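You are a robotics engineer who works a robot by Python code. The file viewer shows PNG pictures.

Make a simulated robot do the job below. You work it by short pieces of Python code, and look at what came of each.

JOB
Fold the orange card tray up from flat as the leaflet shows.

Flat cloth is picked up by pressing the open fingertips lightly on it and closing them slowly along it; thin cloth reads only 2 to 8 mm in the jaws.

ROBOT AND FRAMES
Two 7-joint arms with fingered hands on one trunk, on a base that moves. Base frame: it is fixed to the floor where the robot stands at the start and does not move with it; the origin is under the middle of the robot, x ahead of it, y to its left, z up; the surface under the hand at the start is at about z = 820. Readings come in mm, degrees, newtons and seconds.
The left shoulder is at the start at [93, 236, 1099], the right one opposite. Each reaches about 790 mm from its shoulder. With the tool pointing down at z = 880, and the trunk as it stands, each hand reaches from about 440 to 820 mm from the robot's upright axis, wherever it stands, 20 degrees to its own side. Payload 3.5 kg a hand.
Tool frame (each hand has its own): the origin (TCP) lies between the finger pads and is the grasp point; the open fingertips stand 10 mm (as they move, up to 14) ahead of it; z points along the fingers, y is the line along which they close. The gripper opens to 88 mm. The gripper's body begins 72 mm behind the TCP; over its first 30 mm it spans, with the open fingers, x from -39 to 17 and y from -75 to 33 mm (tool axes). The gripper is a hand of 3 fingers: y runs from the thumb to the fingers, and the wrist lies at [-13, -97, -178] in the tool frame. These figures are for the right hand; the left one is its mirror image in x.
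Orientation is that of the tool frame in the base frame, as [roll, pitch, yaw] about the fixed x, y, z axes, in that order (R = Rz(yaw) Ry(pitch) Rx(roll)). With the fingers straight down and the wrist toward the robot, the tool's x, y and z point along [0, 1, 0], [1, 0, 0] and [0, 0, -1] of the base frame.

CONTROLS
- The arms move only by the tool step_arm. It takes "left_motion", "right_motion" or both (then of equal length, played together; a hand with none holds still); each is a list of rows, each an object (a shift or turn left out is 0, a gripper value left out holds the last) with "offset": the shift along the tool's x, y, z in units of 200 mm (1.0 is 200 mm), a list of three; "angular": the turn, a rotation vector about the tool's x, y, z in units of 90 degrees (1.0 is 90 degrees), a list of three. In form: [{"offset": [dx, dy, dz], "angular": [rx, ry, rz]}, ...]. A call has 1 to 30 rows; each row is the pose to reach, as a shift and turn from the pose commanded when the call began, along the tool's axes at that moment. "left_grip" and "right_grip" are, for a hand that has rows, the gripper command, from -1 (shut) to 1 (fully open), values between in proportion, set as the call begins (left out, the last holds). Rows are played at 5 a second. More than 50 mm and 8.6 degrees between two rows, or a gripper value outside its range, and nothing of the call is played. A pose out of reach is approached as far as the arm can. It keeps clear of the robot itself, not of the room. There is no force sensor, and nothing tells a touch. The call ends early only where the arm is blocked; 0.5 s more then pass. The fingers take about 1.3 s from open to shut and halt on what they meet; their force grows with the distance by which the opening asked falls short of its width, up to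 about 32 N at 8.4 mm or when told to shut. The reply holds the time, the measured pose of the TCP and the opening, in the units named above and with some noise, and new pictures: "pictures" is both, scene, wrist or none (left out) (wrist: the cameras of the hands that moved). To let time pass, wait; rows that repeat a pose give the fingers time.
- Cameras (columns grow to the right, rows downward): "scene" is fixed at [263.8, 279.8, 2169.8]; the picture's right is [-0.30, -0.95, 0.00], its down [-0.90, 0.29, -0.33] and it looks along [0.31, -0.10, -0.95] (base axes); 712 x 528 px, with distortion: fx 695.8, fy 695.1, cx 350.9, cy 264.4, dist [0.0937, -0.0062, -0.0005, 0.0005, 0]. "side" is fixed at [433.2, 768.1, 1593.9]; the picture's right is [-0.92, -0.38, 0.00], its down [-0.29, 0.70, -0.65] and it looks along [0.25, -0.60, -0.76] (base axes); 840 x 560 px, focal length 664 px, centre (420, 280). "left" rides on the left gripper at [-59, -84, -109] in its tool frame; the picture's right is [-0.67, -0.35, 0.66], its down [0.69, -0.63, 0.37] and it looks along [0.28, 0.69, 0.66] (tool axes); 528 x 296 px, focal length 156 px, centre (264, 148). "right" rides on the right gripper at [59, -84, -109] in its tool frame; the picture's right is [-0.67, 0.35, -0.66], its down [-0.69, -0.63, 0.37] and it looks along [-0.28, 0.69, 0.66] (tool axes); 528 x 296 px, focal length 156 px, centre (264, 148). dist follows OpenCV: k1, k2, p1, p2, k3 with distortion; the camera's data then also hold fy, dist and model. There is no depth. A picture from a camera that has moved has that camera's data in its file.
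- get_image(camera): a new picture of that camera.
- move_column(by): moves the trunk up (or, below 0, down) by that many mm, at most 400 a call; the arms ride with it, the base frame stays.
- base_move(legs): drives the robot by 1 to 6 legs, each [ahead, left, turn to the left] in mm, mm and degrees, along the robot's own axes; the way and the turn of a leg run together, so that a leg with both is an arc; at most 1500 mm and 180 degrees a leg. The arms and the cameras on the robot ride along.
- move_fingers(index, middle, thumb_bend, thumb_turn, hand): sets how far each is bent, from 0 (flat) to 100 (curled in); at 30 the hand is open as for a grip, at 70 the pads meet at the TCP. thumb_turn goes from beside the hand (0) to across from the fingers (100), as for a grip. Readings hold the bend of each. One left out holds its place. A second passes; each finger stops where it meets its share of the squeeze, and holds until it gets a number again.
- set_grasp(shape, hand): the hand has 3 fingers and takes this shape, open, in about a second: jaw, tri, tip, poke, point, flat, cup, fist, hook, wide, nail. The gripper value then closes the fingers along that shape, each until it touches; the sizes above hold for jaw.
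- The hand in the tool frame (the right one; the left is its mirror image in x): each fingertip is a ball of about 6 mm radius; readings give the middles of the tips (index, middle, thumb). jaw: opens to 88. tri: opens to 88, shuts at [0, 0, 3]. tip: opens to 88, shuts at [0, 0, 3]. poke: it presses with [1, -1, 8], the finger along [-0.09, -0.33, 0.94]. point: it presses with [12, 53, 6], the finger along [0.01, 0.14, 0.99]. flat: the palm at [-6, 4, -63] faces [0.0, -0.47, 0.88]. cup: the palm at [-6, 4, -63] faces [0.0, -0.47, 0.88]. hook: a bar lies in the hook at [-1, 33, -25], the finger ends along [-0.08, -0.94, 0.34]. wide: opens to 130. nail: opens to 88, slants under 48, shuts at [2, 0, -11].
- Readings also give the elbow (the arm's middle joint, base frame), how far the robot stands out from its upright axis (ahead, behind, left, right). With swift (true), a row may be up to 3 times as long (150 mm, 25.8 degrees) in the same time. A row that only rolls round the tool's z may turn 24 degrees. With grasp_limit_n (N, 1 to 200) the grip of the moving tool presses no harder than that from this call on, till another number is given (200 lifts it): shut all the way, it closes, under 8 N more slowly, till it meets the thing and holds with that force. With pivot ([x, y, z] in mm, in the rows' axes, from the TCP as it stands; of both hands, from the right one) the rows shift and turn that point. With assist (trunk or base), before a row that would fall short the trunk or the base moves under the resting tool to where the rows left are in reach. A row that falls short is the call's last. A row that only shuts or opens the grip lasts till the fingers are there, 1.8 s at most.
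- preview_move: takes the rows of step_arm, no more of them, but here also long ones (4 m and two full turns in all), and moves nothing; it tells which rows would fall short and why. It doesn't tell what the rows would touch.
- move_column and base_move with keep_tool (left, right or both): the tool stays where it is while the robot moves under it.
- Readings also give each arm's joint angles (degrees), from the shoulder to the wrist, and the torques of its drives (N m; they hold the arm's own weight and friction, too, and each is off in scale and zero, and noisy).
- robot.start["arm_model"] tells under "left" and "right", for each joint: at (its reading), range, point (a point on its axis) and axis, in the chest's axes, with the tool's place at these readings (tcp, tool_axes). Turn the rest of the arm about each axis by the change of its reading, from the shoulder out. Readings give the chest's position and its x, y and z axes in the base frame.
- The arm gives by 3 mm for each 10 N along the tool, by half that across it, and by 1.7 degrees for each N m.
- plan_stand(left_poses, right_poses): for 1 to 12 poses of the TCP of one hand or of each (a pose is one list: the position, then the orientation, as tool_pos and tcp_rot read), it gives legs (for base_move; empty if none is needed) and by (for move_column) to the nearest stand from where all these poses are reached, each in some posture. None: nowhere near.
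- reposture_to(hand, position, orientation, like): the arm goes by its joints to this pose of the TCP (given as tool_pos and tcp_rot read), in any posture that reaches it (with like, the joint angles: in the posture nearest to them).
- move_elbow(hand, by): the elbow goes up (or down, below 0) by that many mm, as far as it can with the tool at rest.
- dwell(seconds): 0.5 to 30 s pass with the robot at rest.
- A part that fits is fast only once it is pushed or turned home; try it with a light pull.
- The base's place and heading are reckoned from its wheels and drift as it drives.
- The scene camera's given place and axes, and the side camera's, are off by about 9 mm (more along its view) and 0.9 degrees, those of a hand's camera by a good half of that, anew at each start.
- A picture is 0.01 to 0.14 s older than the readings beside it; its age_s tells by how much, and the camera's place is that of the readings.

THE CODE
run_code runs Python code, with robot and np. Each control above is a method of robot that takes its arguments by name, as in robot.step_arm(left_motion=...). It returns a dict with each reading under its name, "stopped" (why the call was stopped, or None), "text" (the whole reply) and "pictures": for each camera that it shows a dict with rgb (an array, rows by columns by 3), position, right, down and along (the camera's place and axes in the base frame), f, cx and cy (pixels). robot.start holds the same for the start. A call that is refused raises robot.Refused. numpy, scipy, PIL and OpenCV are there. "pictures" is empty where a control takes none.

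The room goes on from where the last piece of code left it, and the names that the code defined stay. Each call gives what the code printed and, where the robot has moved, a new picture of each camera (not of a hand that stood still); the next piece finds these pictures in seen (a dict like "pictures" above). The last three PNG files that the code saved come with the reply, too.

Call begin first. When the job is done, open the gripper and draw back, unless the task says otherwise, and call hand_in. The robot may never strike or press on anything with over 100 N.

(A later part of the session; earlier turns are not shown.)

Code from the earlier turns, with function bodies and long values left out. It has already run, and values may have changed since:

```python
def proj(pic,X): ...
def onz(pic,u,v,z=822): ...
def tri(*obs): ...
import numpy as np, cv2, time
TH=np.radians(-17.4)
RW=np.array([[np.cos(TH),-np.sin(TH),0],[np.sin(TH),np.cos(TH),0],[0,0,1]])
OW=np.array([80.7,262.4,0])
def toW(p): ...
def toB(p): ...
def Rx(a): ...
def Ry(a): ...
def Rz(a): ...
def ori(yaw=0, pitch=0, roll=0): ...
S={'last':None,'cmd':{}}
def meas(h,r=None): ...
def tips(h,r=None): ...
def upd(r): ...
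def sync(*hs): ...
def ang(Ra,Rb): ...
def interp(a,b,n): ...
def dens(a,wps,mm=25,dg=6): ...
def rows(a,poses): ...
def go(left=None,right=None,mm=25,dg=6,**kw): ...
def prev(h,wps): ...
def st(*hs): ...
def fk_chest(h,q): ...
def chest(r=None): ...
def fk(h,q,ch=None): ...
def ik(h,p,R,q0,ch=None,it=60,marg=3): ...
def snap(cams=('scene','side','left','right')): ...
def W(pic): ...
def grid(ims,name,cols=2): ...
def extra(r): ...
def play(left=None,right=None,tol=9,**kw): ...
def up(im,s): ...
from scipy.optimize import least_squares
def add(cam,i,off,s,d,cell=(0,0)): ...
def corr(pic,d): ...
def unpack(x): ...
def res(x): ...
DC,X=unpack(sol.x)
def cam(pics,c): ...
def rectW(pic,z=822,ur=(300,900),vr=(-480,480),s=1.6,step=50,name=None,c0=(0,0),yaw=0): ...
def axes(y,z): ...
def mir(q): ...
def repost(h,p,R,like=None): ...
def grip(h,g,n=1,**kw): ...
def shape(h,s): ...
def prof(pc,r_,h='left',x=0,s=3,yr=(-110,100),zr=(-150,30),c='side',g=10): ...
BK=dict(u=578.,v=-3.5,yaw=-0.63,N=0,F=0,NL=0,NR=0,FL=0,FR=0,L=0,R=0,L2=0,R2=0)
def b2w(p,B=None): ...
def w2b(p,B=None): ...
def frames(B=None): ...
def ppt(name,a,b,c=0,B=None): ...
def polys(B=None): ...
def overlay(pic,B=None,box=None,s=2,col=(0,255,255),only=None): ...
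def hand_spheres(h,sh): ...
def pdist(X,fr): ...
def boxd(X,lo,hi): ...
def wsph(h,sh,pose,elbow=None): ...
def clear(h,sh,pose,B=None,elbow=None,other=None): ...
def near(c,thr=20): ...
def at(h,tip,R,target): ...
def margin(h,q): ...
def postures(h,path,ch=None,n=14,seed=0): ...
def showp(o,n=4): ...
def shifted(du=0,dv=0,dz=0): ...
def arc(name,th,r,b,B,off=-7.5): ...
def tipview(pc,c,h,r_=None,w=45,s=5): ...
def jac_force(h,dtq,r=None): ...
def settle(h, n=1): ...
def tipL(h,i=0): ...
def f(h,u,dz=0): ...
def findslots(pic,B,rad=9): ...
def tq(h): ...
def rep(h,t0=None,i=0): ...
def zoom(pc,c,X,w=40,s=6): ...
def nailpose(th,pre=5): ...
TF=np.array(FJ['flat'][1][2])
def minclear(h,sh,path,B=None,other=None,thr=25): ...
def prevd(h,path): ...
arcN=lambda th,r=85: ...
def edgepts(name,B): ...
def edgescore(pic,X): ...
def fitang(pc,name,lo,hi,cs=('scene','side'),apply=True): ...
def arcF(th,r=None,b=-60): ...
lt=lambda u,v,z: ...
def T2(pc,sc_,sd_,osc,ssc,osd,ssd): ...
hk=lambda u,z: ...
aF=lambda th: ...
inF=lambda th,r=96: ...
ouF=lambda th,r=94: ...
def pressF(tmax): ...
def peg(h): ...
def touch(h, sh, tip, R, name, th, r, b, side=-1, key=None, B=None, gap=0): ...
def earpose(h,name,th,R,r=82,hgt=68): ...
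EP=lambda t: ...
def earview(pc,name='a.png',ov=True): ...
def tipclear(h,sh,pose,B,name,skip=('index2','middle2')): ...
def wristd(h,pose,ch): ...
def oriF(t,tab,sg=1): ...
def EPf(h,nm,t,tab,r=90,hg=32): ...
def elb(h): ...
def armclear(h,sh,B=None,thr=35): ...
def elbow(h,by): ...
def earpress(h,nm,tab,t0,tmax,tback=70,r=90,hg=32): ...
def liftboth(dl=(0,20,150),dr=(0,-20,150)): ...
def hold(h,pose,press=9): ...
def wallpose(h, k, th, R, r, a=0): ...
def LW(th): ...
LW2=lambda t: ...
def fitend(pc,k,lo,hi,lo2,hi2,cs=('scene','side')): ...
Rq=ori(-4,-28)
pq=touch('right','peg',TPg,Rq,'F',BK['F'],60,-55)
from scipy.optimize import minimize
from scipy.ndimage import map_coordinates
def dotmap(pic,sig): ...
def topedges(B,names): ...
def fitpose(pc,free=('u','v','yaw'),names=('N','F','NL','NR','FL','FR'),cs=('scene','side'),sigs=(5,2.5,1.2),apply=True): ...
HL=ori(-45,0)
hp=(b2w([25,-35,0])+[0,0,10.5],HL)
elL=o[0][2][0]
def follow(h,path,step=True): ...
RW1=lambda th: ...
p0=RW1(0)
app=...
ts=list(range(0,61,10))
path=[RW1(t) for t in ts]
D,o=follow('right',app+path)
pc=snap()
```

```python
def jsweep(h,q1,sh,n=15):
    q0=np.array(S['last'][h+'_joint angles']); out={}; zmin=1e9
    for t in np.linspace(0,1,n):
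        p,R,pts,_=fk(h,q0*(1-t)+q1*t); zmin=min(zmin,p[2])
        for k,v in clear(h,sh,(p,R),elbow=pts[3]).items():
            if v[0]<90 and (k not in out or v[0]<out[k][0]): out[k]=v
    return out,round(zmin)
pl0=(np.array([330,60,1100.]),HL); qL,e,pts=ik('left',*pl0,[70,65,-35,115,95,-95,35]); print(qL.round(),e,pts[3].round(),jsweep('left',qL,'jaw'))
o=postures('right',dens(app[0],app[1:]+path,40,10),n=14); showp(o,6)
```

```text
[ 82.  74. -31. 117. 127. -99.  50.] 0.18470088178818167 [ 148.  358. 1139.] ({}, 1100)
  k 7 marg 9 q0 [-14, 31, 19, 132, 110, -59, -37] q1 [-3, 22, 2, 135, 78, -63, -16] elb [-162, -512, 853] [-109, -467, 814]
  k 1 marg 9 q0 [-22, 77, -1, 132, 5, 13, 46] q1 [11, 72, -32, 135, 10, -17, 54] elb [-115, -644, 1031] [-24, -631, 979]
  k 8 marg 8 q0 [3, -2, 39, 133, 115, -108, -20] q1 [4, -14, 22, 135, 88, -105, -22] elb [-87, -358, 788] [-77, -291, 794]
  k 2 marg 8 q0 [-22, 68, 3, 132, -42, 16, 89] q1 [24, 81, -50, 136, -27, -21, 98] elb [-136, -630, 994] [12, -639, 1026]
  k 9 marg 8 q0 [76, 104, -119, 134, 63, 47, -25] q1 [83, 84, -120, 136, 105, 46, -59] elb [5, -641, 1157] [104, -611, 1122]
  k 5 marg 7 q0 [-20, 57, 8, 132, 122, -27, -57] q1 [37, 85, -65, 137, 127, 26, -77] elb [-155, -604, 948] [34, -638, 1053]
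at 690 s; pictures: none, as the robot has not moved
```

```python
repost('left',*pl0,like=qL); st('left')
RW1=lambda th: wallpose('right','R',th,ori(62,np.interp(th,[0,20,60],[42,42,35])),92,-112)
p0=RW1(0); app=[at('right',TF,p0[1],[275,-340,1000]),at('right',TF,p0[1],[262,-320,880]),at('right',TF,p0[1],[262,-320,790]),(p0[0]+[0,0,-22],p0[1])]
path=[RW1(t) for t in ts]
for t,p in zip(ts,path): print(t,near(clear('right','flat',p,dict(BK,R=t)),20))
print(minclear('right','flat',dens(app[0],app[1:],10)))
o=postures('right',[app[0]]+dens(app[0],app[1:]+path,40,10),n=14); showp(o,6)
for x in o[:6]: print(x[3],jsweep('right',x[1][0],'flat'))
```

```text
left p [ 329.9   59.9 1100.6] err [0. 0. 0.] aerr [0. 0. 0.] open 85.9 bend [30.0, 30.0, 32.0, 97.0]
   tips [[361.2, 20.8, 1098.0], [372.2, 30.7, 1097.9], [294.0, 95.0, 1100.1]] q [82.9, 75.0, -32.3, 117.3, 127.4, -98.2, 50.4] tq [9.66, 4.91, 5.38, -1.17, -0.07, 0.33, 0.0]
0 {'R': (0.1, 'middle2'), 'R2': (0.9, 'middle1'), 'table': (17.7, 'middle2')}
10 {'R': (0.1, 'middle2'), 'R2': (4.9, 'middle1'), 'table': (19.7, 'middle2')}
20 {'R': (0.1, 'middle2'), 'R2': (8.8, 'middle1')}
30 {'R': (0.1, 'middle2'), 'R2': (11.6, 'middle1')}
40 {'R': (0.1, 'middle2'), 'R2': (13.7, 'middle1')}
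50 {'R': (0.1, 'middle2'), 'R2': (15.6, 'middle2')}
60 {'R': (0.1, 'middle2'), 'R2': (17.0, 'middle2')}
{'R': (22.1, 'middle2'), 'R2': (22.8, 'middle2'), 'table': (17.7, 'middle2')}
  k 1 marg 21 q0 [-40, 100, 20, 122, 9, 44, 40] q1 [31, 83, -51, 123, -4, 13, 59] elb [-64, -648, 1148] [27, -638, 1044]
  k 2 marg 20 q0 [-19, 75, 17, 124, -40, 46, 84] q1 [16, 73, -30, 122, -58, 20, 104] elb [-110, -644, 1029] [-4, -631, 991]
  k 5 marg 20 q0 [-10, 54, 22, 124, 142, -64, -44] q1 [11, 65, -20, 122, 119, -30, -50] elb [-114, -602, 930] [-24, -617, 952]
  k 7 marg 19 q0 [-4, 43, 27, 125, 137, -78, -32] q1 [5, 36, 2, 122, 107, -67, -32] elb [-101, -566, 881] [-57, -526, 844]
  k 8 marg 19 q0 [8, 24, 37, 125, 137, -107, -12] q1 [12, 2, 23, 122, 109, -113, -19] elb [-54, -486, 820] [-31, -368, 790]
  k 10 marg 18 q0 [21, 115, -49, 126, -126, -52, -134] q1 [44, 86, -67, 124, -143, -15, -145] elb [-26, -631, 1200] [46, -635, 1071]
1 ({}, 927)
2 ({}, 927)
5 ({}, 927)
7 ({'N': (89.2, 'middle2')}, 927)
8 ({}, 927)
10 ({'box': (31.7, 'middle2')}, 927)
at 693 s; pictures: scene, left, side
```

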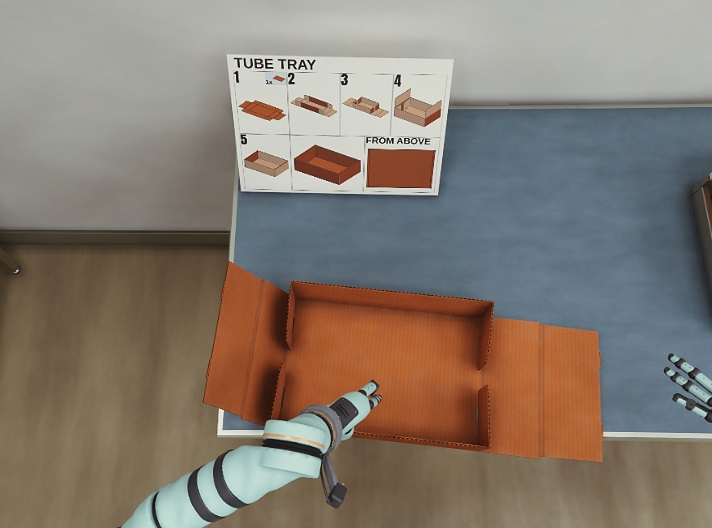

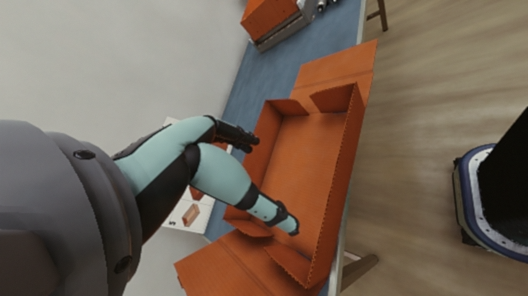

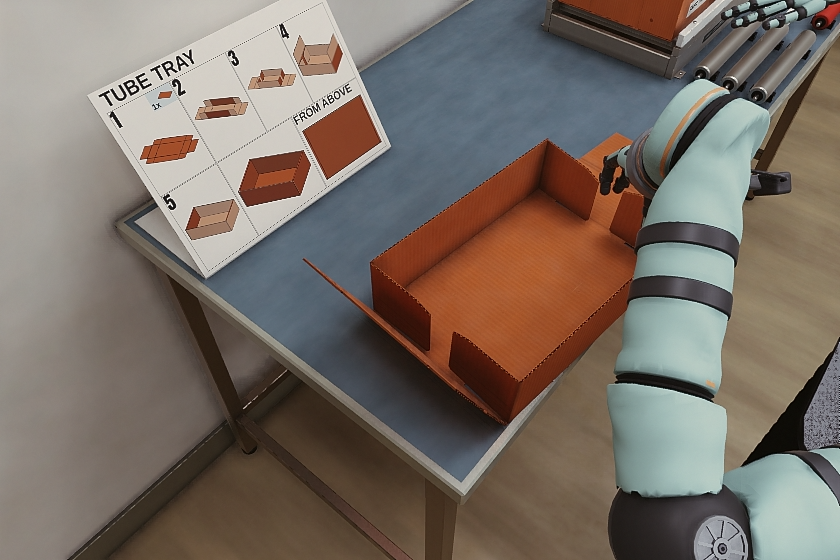

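```python
q7=[x for x in o if x[3]==7][0][1][0]
repost('right',*app[0],like=q7); st('right')
tx=prevd('right',dens(S['cmd']['right'],app[1:]+path,40,10)); print(tx)
D,o2=follow('left',[(hp[0]+[0,0,130],HL),hp]); print(near(clear('left','jaw',hp,elbow=o2[0][2][-1]),50)); tx2=prevd('left',D); print(tx2)
if tx.startswith('every') and tx2.startswith('every'):
    tl=hold('left',hp)
    go(right=app[1:3],mm=22); settle('right'); print(armclear('right','flat'))
    pc=snap(); grid([overlay(cam(pc,'left')),overlay(cam(pc,'right'))],'b.png',1)
```

```text
right p [ 241.5 -384.9  926.5] err [0. 0. 0.] aerr [0. 0. 0.] open 0.0 bend [1.0, 0.0, 70.0, 0.0]
   tips [[254.8, -338.8, 990.8], [274.8, -340.9, 998.7], [215.5, -361.4, 987.0]] q [-11.7, 57.0, 22.7, 124.8, 144.9, -61.2, -47.4] tq [1.61, 13.12, 3.23, 1.1, 0.47, 0.39, 0.15]
every row is in reach
  k 0 marg 30 q0 [83, 70, -36, 114, 121, -96, 48] q1 [67, 37, -46, 82, 81, -73, 24] elb [167, 344, 1128] [214, 232, 978]
{'base': (0.1, 'middle2'), 'N': (18.2, 'arm'), 'NL': (47.4, 'arm'), 'F': (47.1, 'middle0'), 'table': (2.9, 'middle2')}
every row is in reach
left elbow [216. 236. 988.] {'base': (15.2, 'middle2'), 'table': (18.0, 'middle2')}
left err [0.1 1.1 7.8] tip [525.3 -69.  828.6] ft [9.0, 50.9, 2.3] F [  1.5  -2.7 -17.8] dtq [-2.74  0.12 -1.37 -0.11]
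{}
at 707 s; pictures: scene, right, left, side, b.png
```

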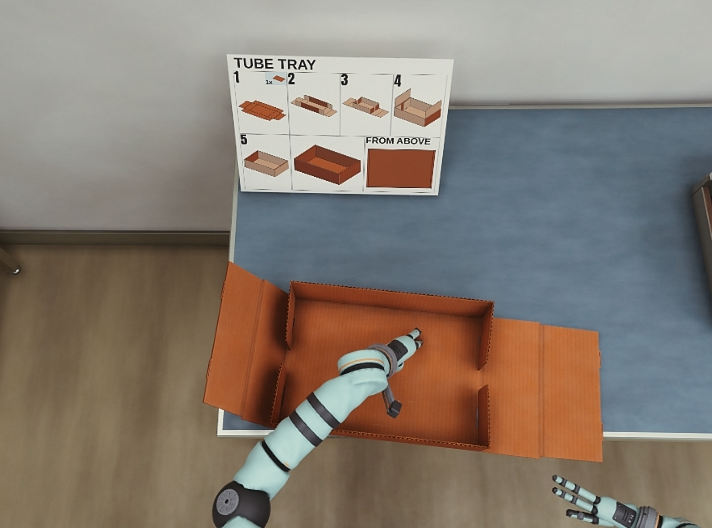

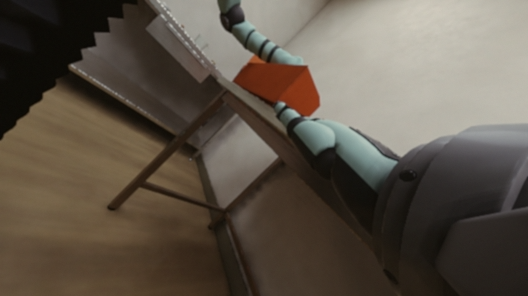

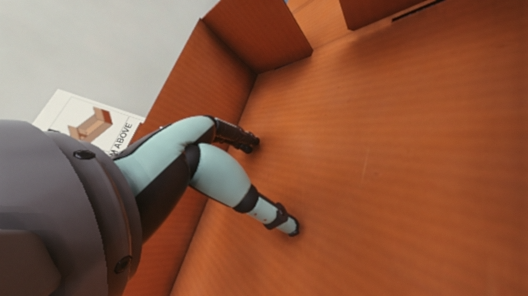

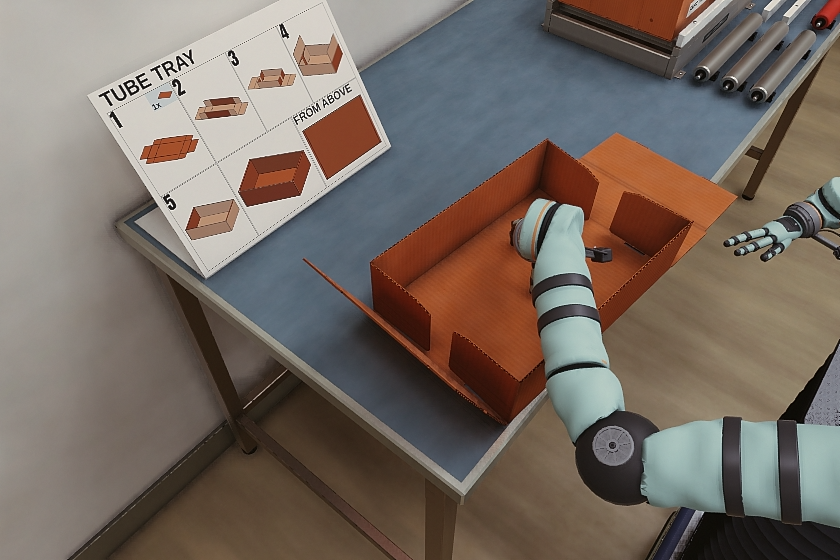

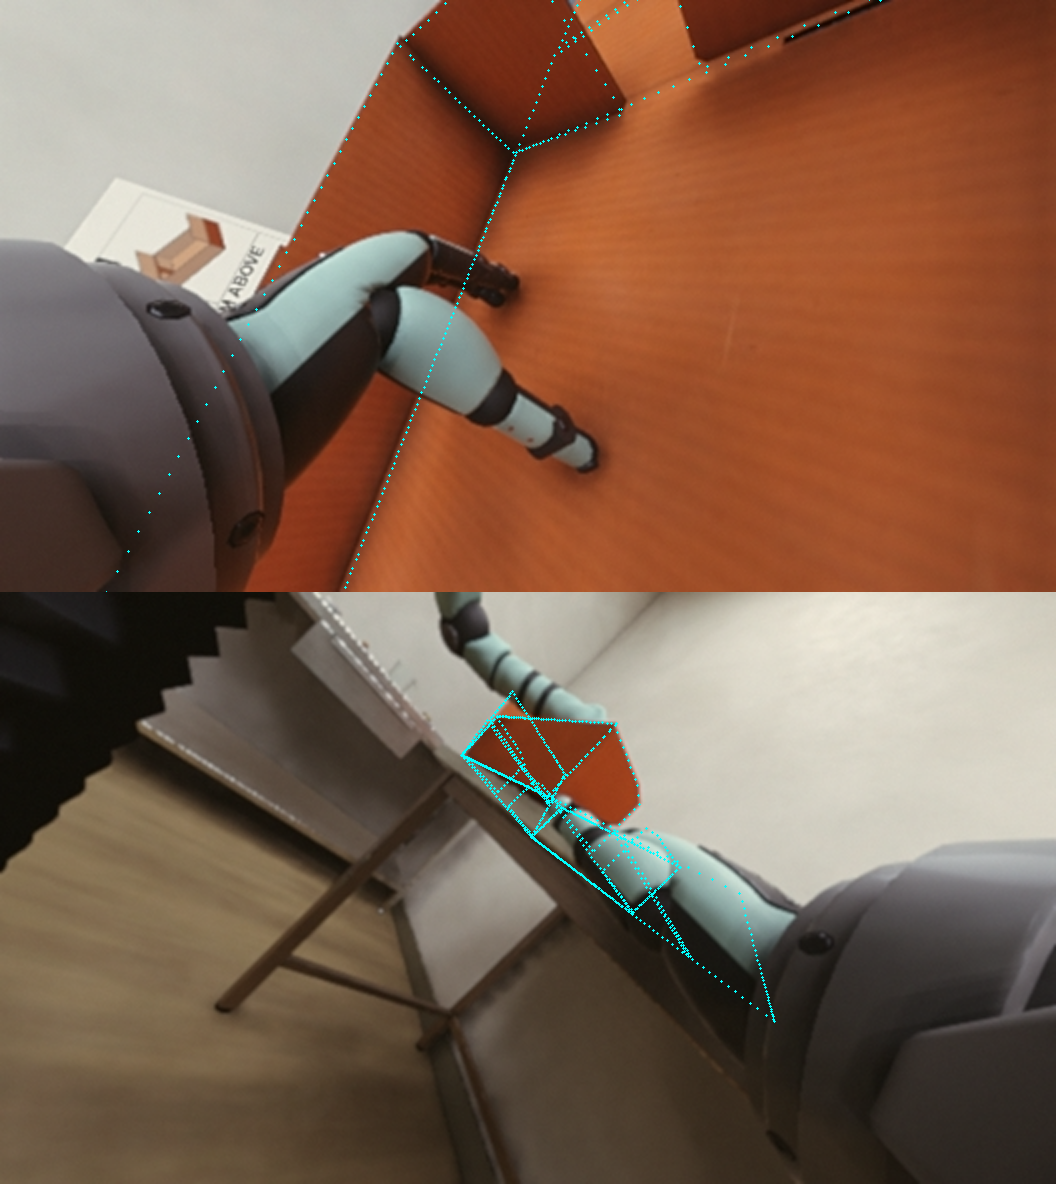

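```python
FIX={c:{k:v for k,v in cam(pc,c).items() if k!='rgb'} for c in('scene','side')}
def cam(pics,c):
    return dict(FIX[c],rgb=pics[c]['rgb']) if c in FIX else corr(pics[c],DC[c])
grid([tipview(pc,'side','right',w=40,s=7),tipview(pc,'scene','right',w=40,s=7),tipview(pc,'scene','left',w=40,s=7)],'a.png',3)
```

```text
at 707 s; pictures: a.png
```

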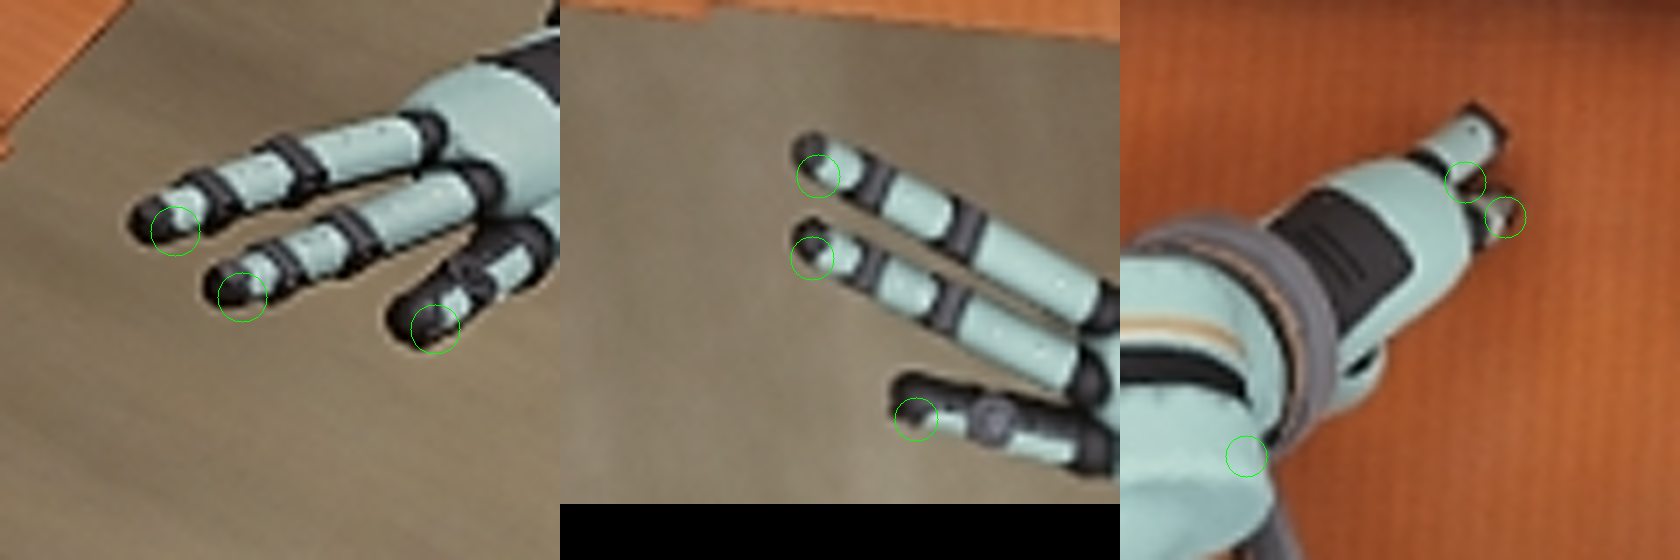

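```python
def rereg(labels,w=40,s=7):
    # labels: (cam, hand, tip index, x, y) in tipview pixels
    global RW,OW,TH
    c0=chest()[0]; O=[]
    for c,h,i,x,y in labels:
        pic=cam(pc,c); t=tips(h); m=proj(pic,t).mean(0).astype(int); O.append((pic,t[i],np.array([x,y])/s+np.maximum(0,m-w)-0.5))
    tf=lambda x,p: (p-c0)@Rz(x[2]).T+c0+[x[0],x[1],0]
    so=least_squares(lambda x: np.r_[np.concatenate([proj(p,tf(x,t))-uv for p,t,uv in O])/0.5,x[2]/0.25],[0,0,0.]); x=so.x
    print('shift',x.round(2),'res',(so.fun*0.5).round(1))
    old={h:(toB(S['cmd'][h][0]),RW@S['cmd'][h][1]) for h in S['cmd']}
    # new W: p' = Rz(x2)(p-c0)+c0+d
    cB=toB(c0); TH=TH-np.radians(x[2]); RW=Rz(np.degrees(TH)); OW=cB-RW@(c0+[x[0],x[1],0])
    for h in old: S['cmd'][h]=(toW(old[h][0]),RW.T@old[h][1])
rereg([('side','right',1,153,220),('side','right',0,228,288),('side','right',2,413,322),('scene','right',1,253,154),('scene','right',0,251,241),('scene','right',2,351,394),('scene','left',0,377,205)])
grid([overlay(cam(pc,'left')),overlay(cam(pc,'right'))],'b.png',1)
go(right=app[3],mm=15); tr=tq('right'); print(armclear('right','flat'))
play(right=dens(S['cmd']['right'],[RW1(t) for t in np.arange(0,61,4)],10),tol=14); rep('right',tr,1); rep('left',tl,1)
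pc=snap(); BK['R']=60; earview(pc)
```

```text
shift [ 3.94 -1.21  0.25] res [ 0.2  0.4 -1.   0.1  0.1 -0.4  0.2  0.4 -0.3 -0.3  0.2  0.6  0.2 -0.2
  0.5]
{'R': (19.9, 'middle2'), 'R2': (20.6, 'middle1'), 'table': (19.6, 'middle2')}
right err [-1.5 -1.6  1.5] tip [ 321.4 -236.3  898.6] ft [-10.4, 90.2, -17.0] F [ 6.   4.3 -1.2] dtq [-0.41  0.07  0.26  0.03]
left err [0.8 0.1 9.6] tip [528.8 -67.2 830.4] ft [9.4, 49.4, 2.6] F [  1.4  -2.8 -20.1] dtq [-3.13  0.21 -1.61 -0.05]
at 714 s; pictures: scene, right, left, side, b.png, a.png
```

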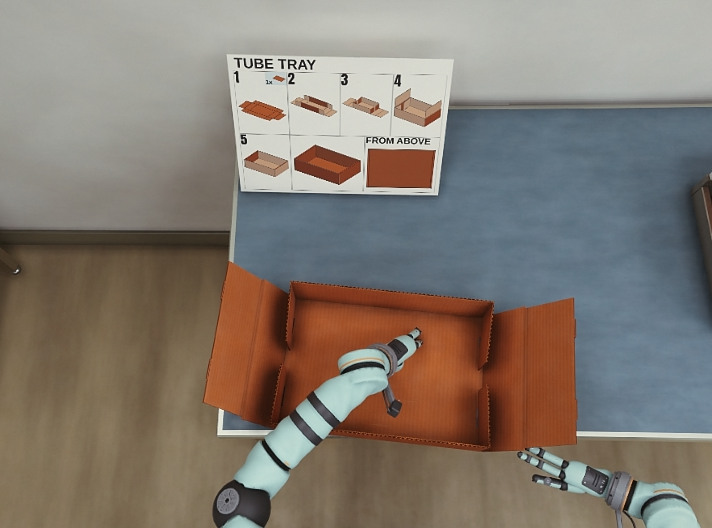

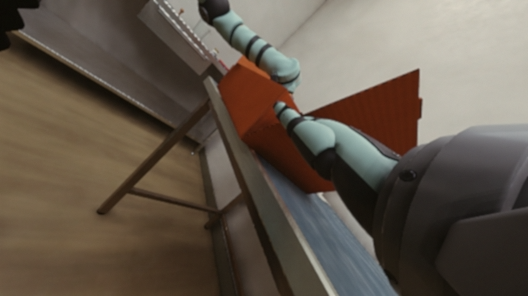

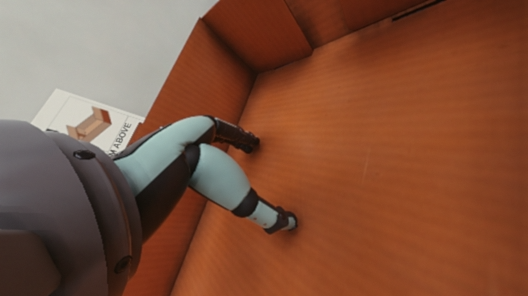

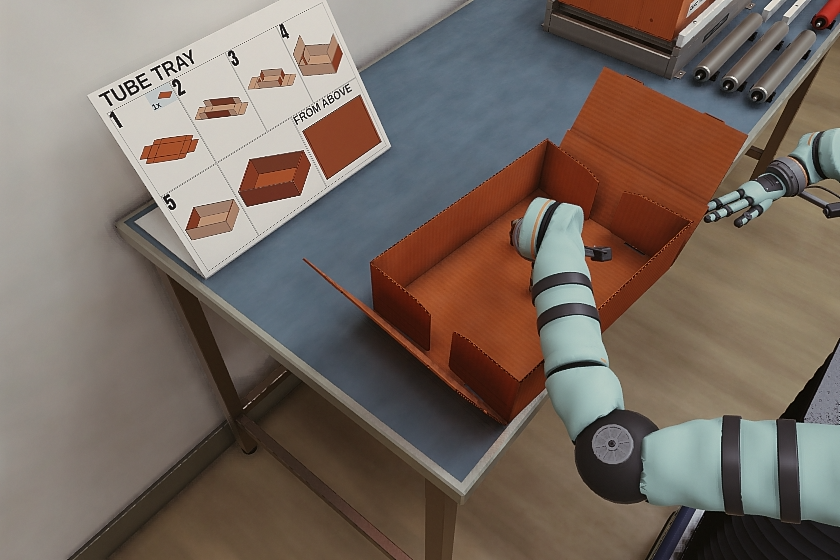

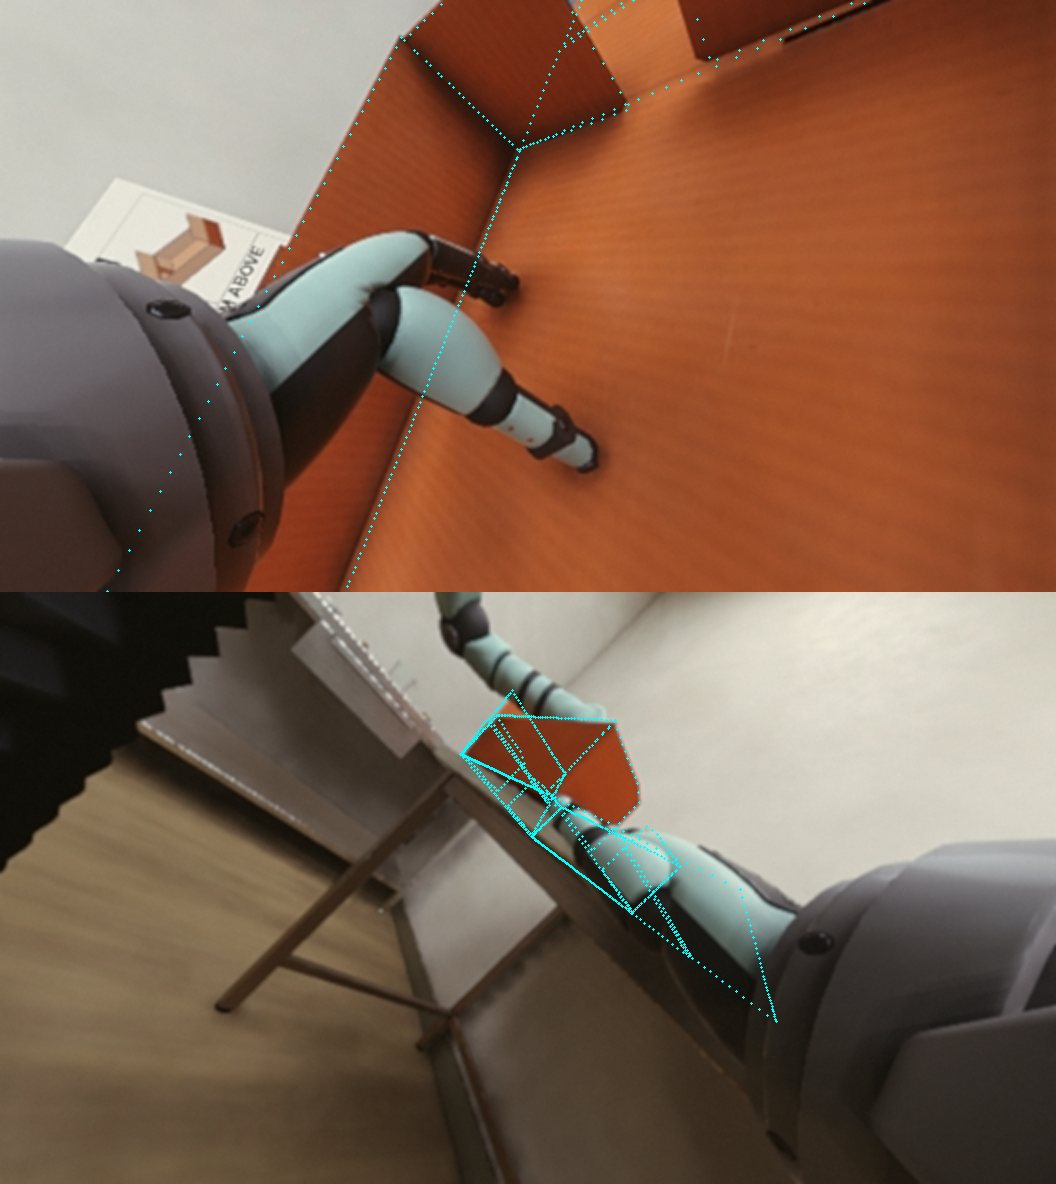

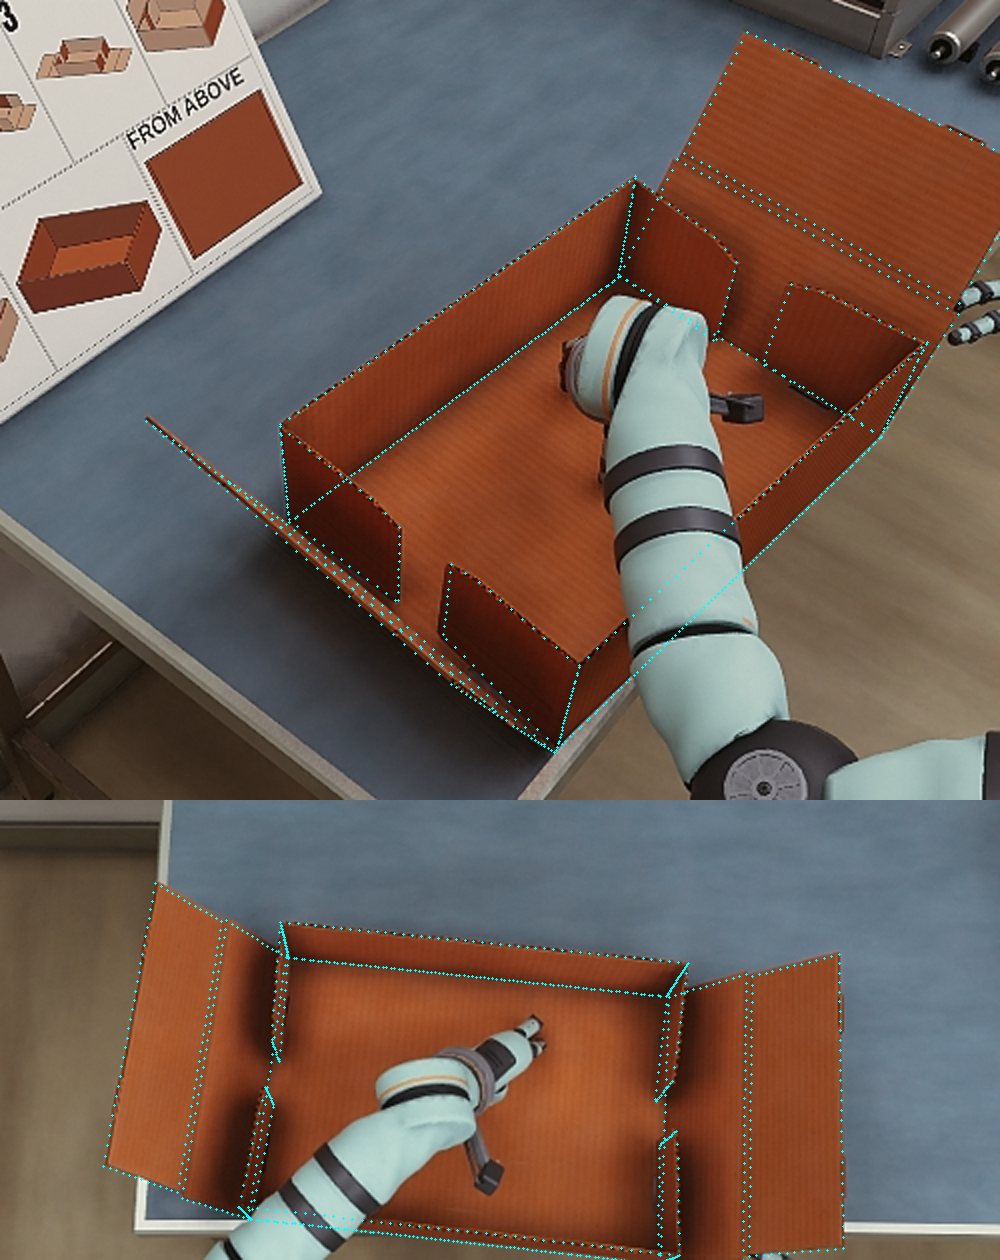

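```python
RW2=lambda t,a=-10: wallpose('right','R',t,ori(62,np.interp(t,[30,90],[28,22])),90,a)
path=[RW1(t) for t in (52,44,36,30)]+[RW2(28,-100),RW2(28)]
print(minclear('right','flat',dens(RW1(30),path[4:],10),B=dict(BK,R=34)))
up_=[RW2(t) for t in list(np.arange(32,86,5))+[88,90,92]]
print([near(clear('right','flat',RW2(t),dict(BK,R=t)),15) for t in (35,60,90)])
tx=prevd('right',dens(S['cmd']['right'],path,30)+up_); print(tx)
if tx.startswith('every'):
    go(right=path,mm=15,tol=14); print(elb('right').round())
    play(right=up_,tol=14); rep('right',tr,1); rep('left',tl,1)
    robot.dwell(seconds=5)
pc=snap(); BK['R']=90; earview(pc)
```

```text
{'R': (7.0, 'middle2'), 'R2': (18.2, 'middle1'), 'table': (24.3, 'wrist')}
[{'R': (0.1, 'middle2'), 'R2': (9.4, 'middle1')}, {'R': (0.1, 'middle2')}, {'NR': (7.7, 'index2'), 'R': (0.1, 'middle2')}]
every row is in reach
[  33. -566.  893.]
right err [-2.8 -2.2  3.3] tip [ 425.8 -200.1  915.3] ft [-8.2, 90.7, -17.0] F [11.6  5.6  3.3] dtq [-0.74  0.02  0.51 -0.01]
left err [0.2 0.9 8. ] tip [528.1 -67.3 829.1] ft [8.6, 49.9, 2.3] F [ -1.3  -0.6 -18.8] dtq [-2.77  0.11 -1.55 -0.09]
at 731 s; pictures: scene, right, side, a.png
```

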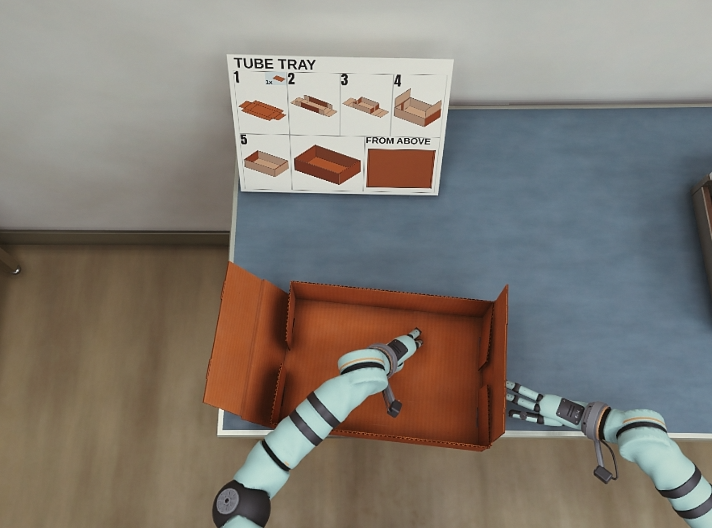

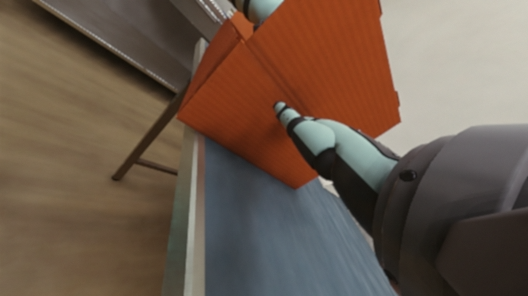

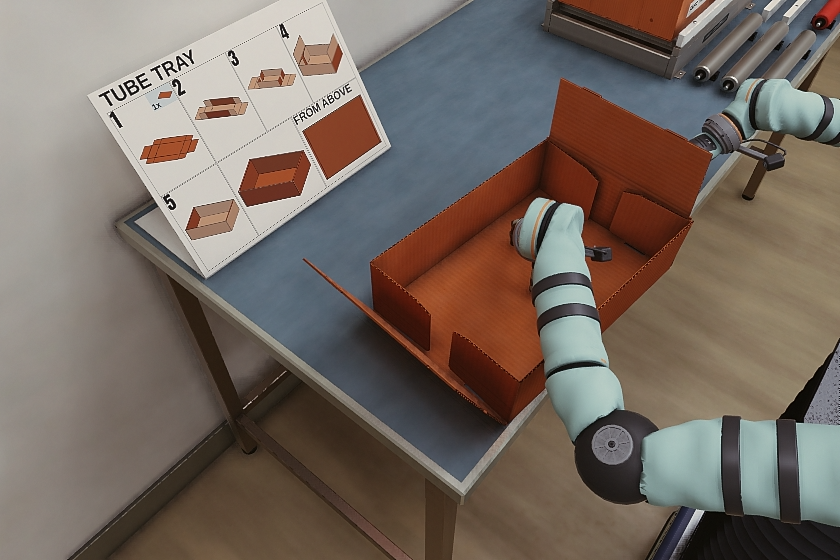

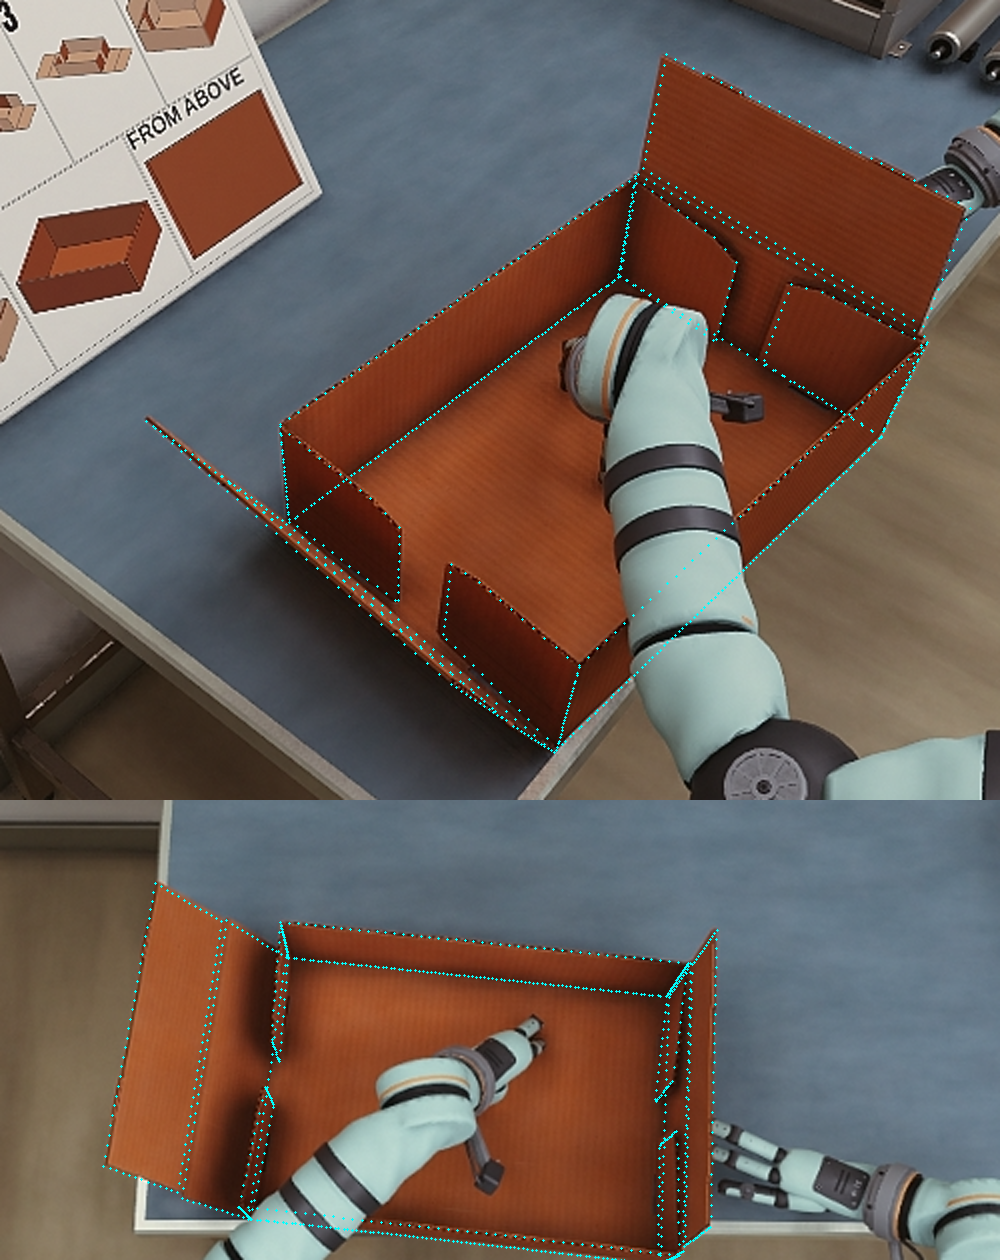

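```python
import inspect
pc=snap()
from PIL import Image
Image.fromarray(pc['scene']['rgb']).resize((1424,1056)).save('a.png')
Image.fromarray(pc['side']['rgb']).resize((1680,1120)).save('b.png')
st('left','right')
print(S['cmd'])
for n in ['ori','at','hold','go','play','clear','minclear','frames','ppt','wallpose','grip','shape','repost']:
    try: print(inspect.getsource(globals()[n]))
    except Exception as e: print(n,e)
```

```text
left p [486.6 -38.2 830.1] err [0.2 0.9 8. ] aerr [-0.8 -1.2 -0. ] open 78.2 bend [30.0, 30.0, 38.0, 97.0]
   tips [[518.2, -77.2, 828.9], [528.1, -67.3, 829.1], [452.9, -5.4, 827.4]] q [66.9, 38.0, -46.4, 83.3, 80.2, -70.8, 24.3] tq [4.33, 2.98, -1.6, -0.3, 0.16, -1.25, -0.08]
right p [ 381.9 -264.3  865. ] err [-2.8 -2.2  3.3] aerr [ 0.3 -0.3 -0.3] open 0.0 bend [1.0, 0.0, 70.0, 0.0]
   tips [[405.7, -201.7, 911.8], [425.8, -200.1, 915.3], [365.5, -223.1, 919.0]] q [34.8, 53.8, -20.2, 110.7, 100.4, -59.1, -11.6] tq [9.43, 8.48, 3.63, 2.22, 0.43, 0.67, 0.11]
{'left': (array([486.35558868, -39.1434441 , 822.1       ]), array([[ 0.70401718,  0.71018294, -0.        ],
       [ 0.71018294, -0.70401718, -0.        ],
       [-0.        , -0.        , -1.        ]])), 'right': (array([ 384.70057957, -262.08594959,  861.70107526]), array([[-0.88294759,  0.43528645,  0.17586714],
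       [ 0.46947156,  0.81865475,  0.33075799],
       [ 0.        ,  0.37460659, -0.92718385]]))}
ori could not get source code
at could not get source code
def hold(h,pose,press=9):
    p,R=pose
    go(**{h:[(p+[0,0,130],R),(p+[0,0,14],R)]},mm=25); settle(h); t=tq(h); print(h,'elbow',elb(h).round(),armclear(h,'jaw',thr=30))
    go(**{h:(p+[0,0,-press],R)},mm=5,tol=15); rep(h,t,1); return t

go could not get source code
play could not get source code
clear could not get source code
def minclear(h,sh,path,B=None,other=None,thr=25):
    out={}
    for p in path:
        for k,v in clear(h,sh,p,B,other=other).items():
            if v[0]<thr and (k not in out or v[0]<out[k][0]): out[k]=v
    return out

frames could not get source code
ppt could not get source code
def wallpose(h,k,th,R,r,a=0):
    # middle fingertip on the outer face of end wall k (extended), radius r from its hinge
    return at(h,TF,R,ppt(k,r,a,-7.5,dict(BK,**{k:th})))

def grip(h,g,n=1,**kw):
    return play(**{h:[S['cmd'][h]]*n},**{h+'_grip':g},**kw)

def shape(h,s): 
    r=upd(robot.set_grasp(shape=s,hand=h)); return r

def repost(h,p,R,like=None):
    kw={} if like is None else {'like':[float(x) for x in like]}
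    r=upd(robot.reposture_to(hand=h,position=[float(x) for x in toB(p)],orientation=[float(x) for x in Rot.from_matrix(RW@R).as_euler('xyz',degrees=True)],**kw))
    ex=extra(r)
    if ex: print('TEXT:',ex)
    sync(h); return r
at 734 s; pictures: a.png, b.png
```

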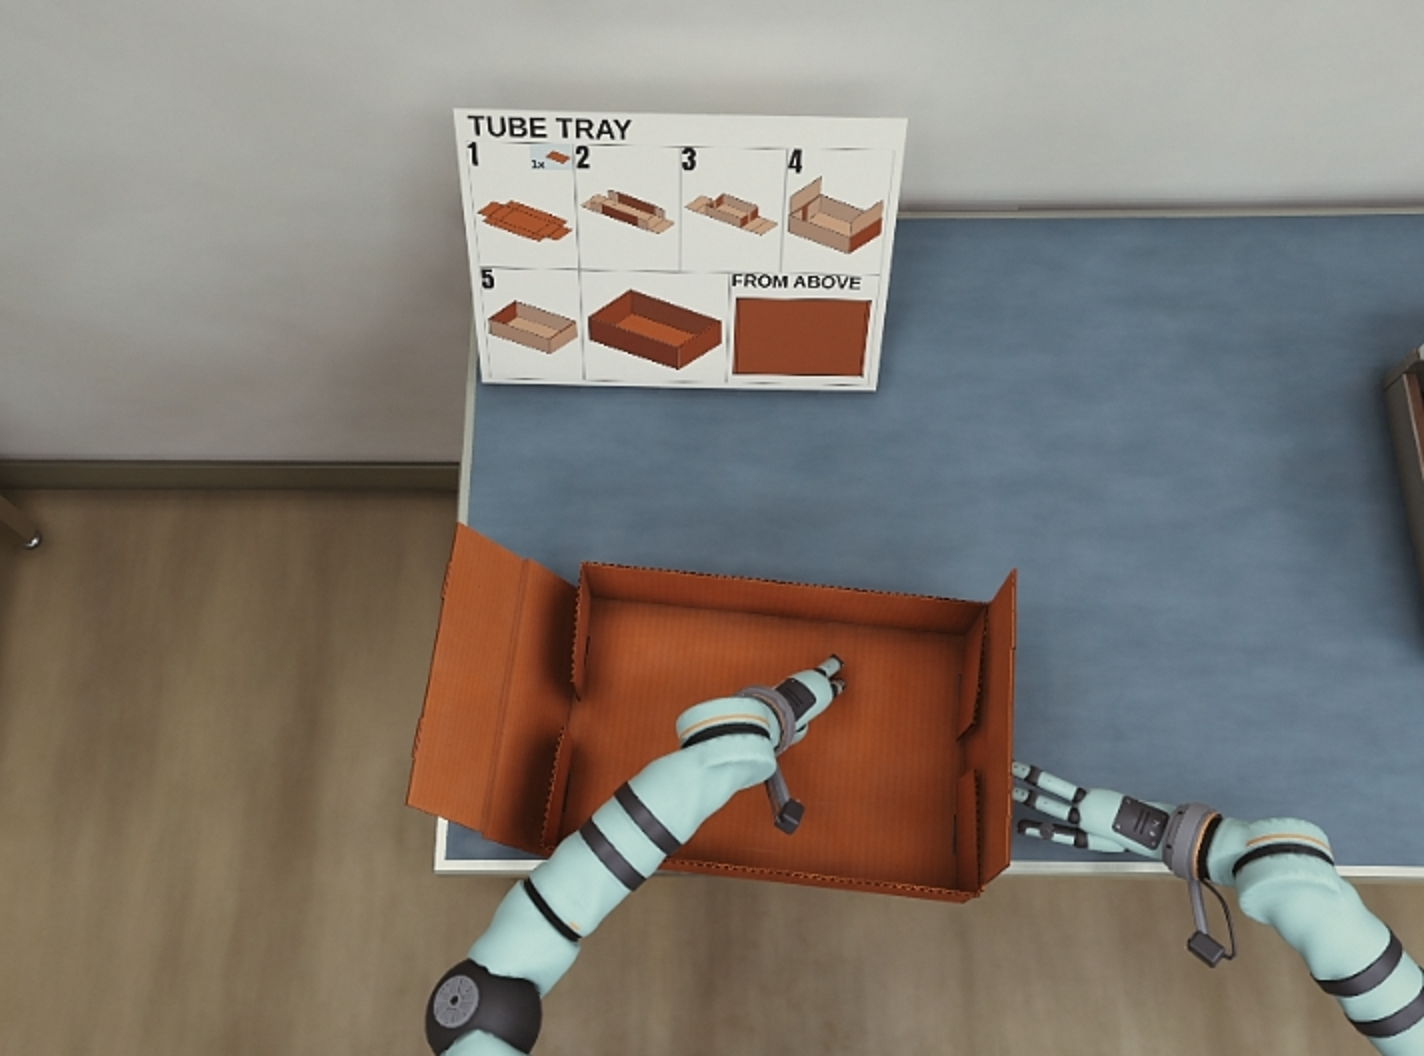

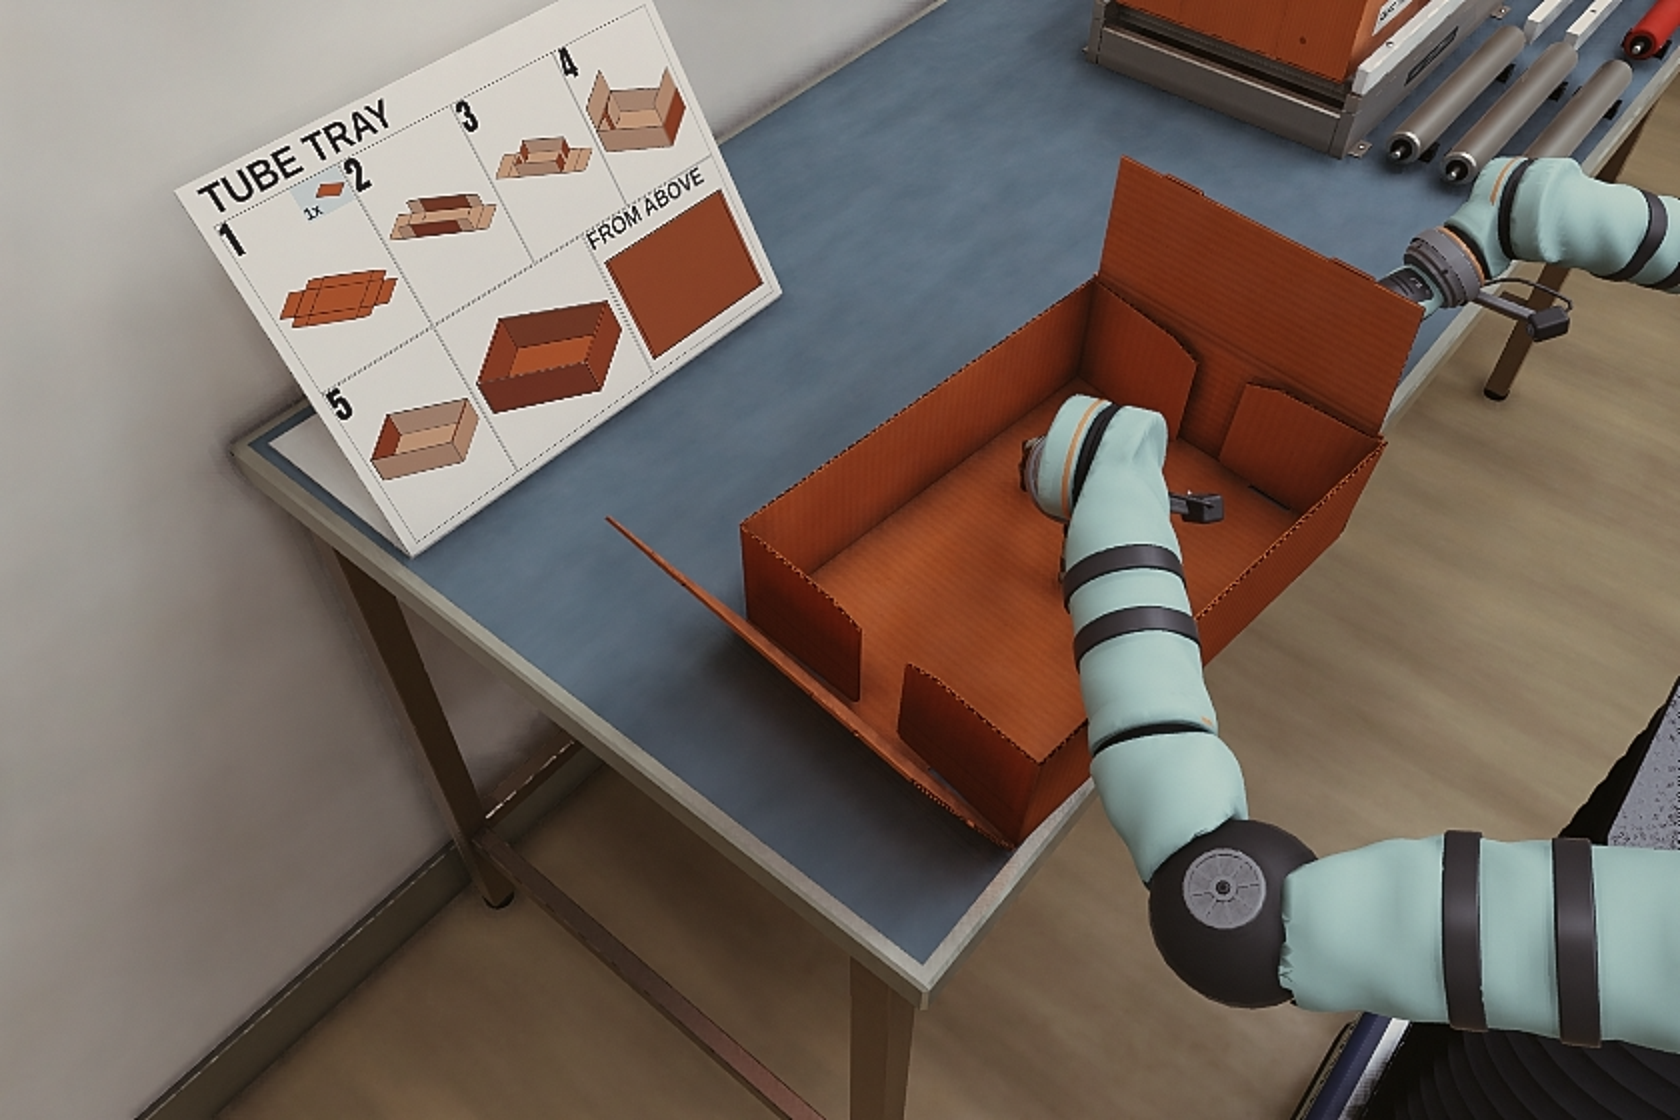

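```python
ok=go(right=[RW2(t) for t in (86,80,72,64,56,48,42)],mm=15)
print(ok); settle('right'); st('right')
hp2=(b2w([25,10,0])+[0,0,10.5],HL)
print('clear new hold',near(clear('left','jaw',hp2,BK),35))
go(left=[(hp[0]+[0,0,18],HL)],mm=6,tol=15)
go(left=[(hp2[0]+[0,0,18],HL)],mm=15); settle('left'); tl=tq('left'); print(elb('left').round(),armclear('left','jaw',thr=40))
go(left=(hp2[0]+[0,0,-9],HL),mm=5,tol=15); rep('left',tl,1)
pc=snap()
print(fitpose(pc))
print(fitang(pc,'R',50,80))
print(BK)
earview(pc,'a.png')
```

```text
True
right p [ 377.2 -325.9  821.9] err [0. 0. 0.] aerr [-0. -0.  0.] open 0.0 bend [1.0, 0.0, 70.0, 0.0]
   tips [[398.3, -266.3, 873.7], [419.2, -266.7, 876.1], [358.7, -288.4, 877.9]] q [23.3, 52.4, -11.5, 103.1, 114.5, -59.1, -35.0] tq [6.97, 11.62, 3.77, 1.93, 0.4, 0.26, 0.16]
clear new hold {'base': (0.1, 'middle2'), 'N': (30.1, 'cam'), 'table': (2.9, 'middle2')}
[206. 267. 990.] {'base': (16.4, 'middle2'), 'N': (33.4, 'arm'), 'table': (19.2, 'middle2')}
left err [0.  1.  8.2] tip [529.6 -23.6 829.7] ft [9.0, 49.7, 1.9] F [  1.4  -2.7 -16.4] dtq [-2.27 -0.01 -1.29 -0.09]
{'u': 461.9, 'v': -3.0, 'yaw': -6.8} 11.04
None
R = 67.5 {'scene': (66.0, 1.0, 0.1), 'side': (67.5, 1.7, 0.5)}
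67.5
{'u': np.float64(461.9038119565307), 'v': np.float64(-3.0000509902484027), 'yaw': np.float64(-6.752126478840375), 'N': 88, 'F': 89.8, 'NL': 93.5, 'NR': 91.5, 'FL': 93.0, 'FR': 94.0, 'L': 63, 'R': 67.5, 'L2': 0, 'R2': 0}
at 747 s; pictures: scene, right, left, side, a.png
```

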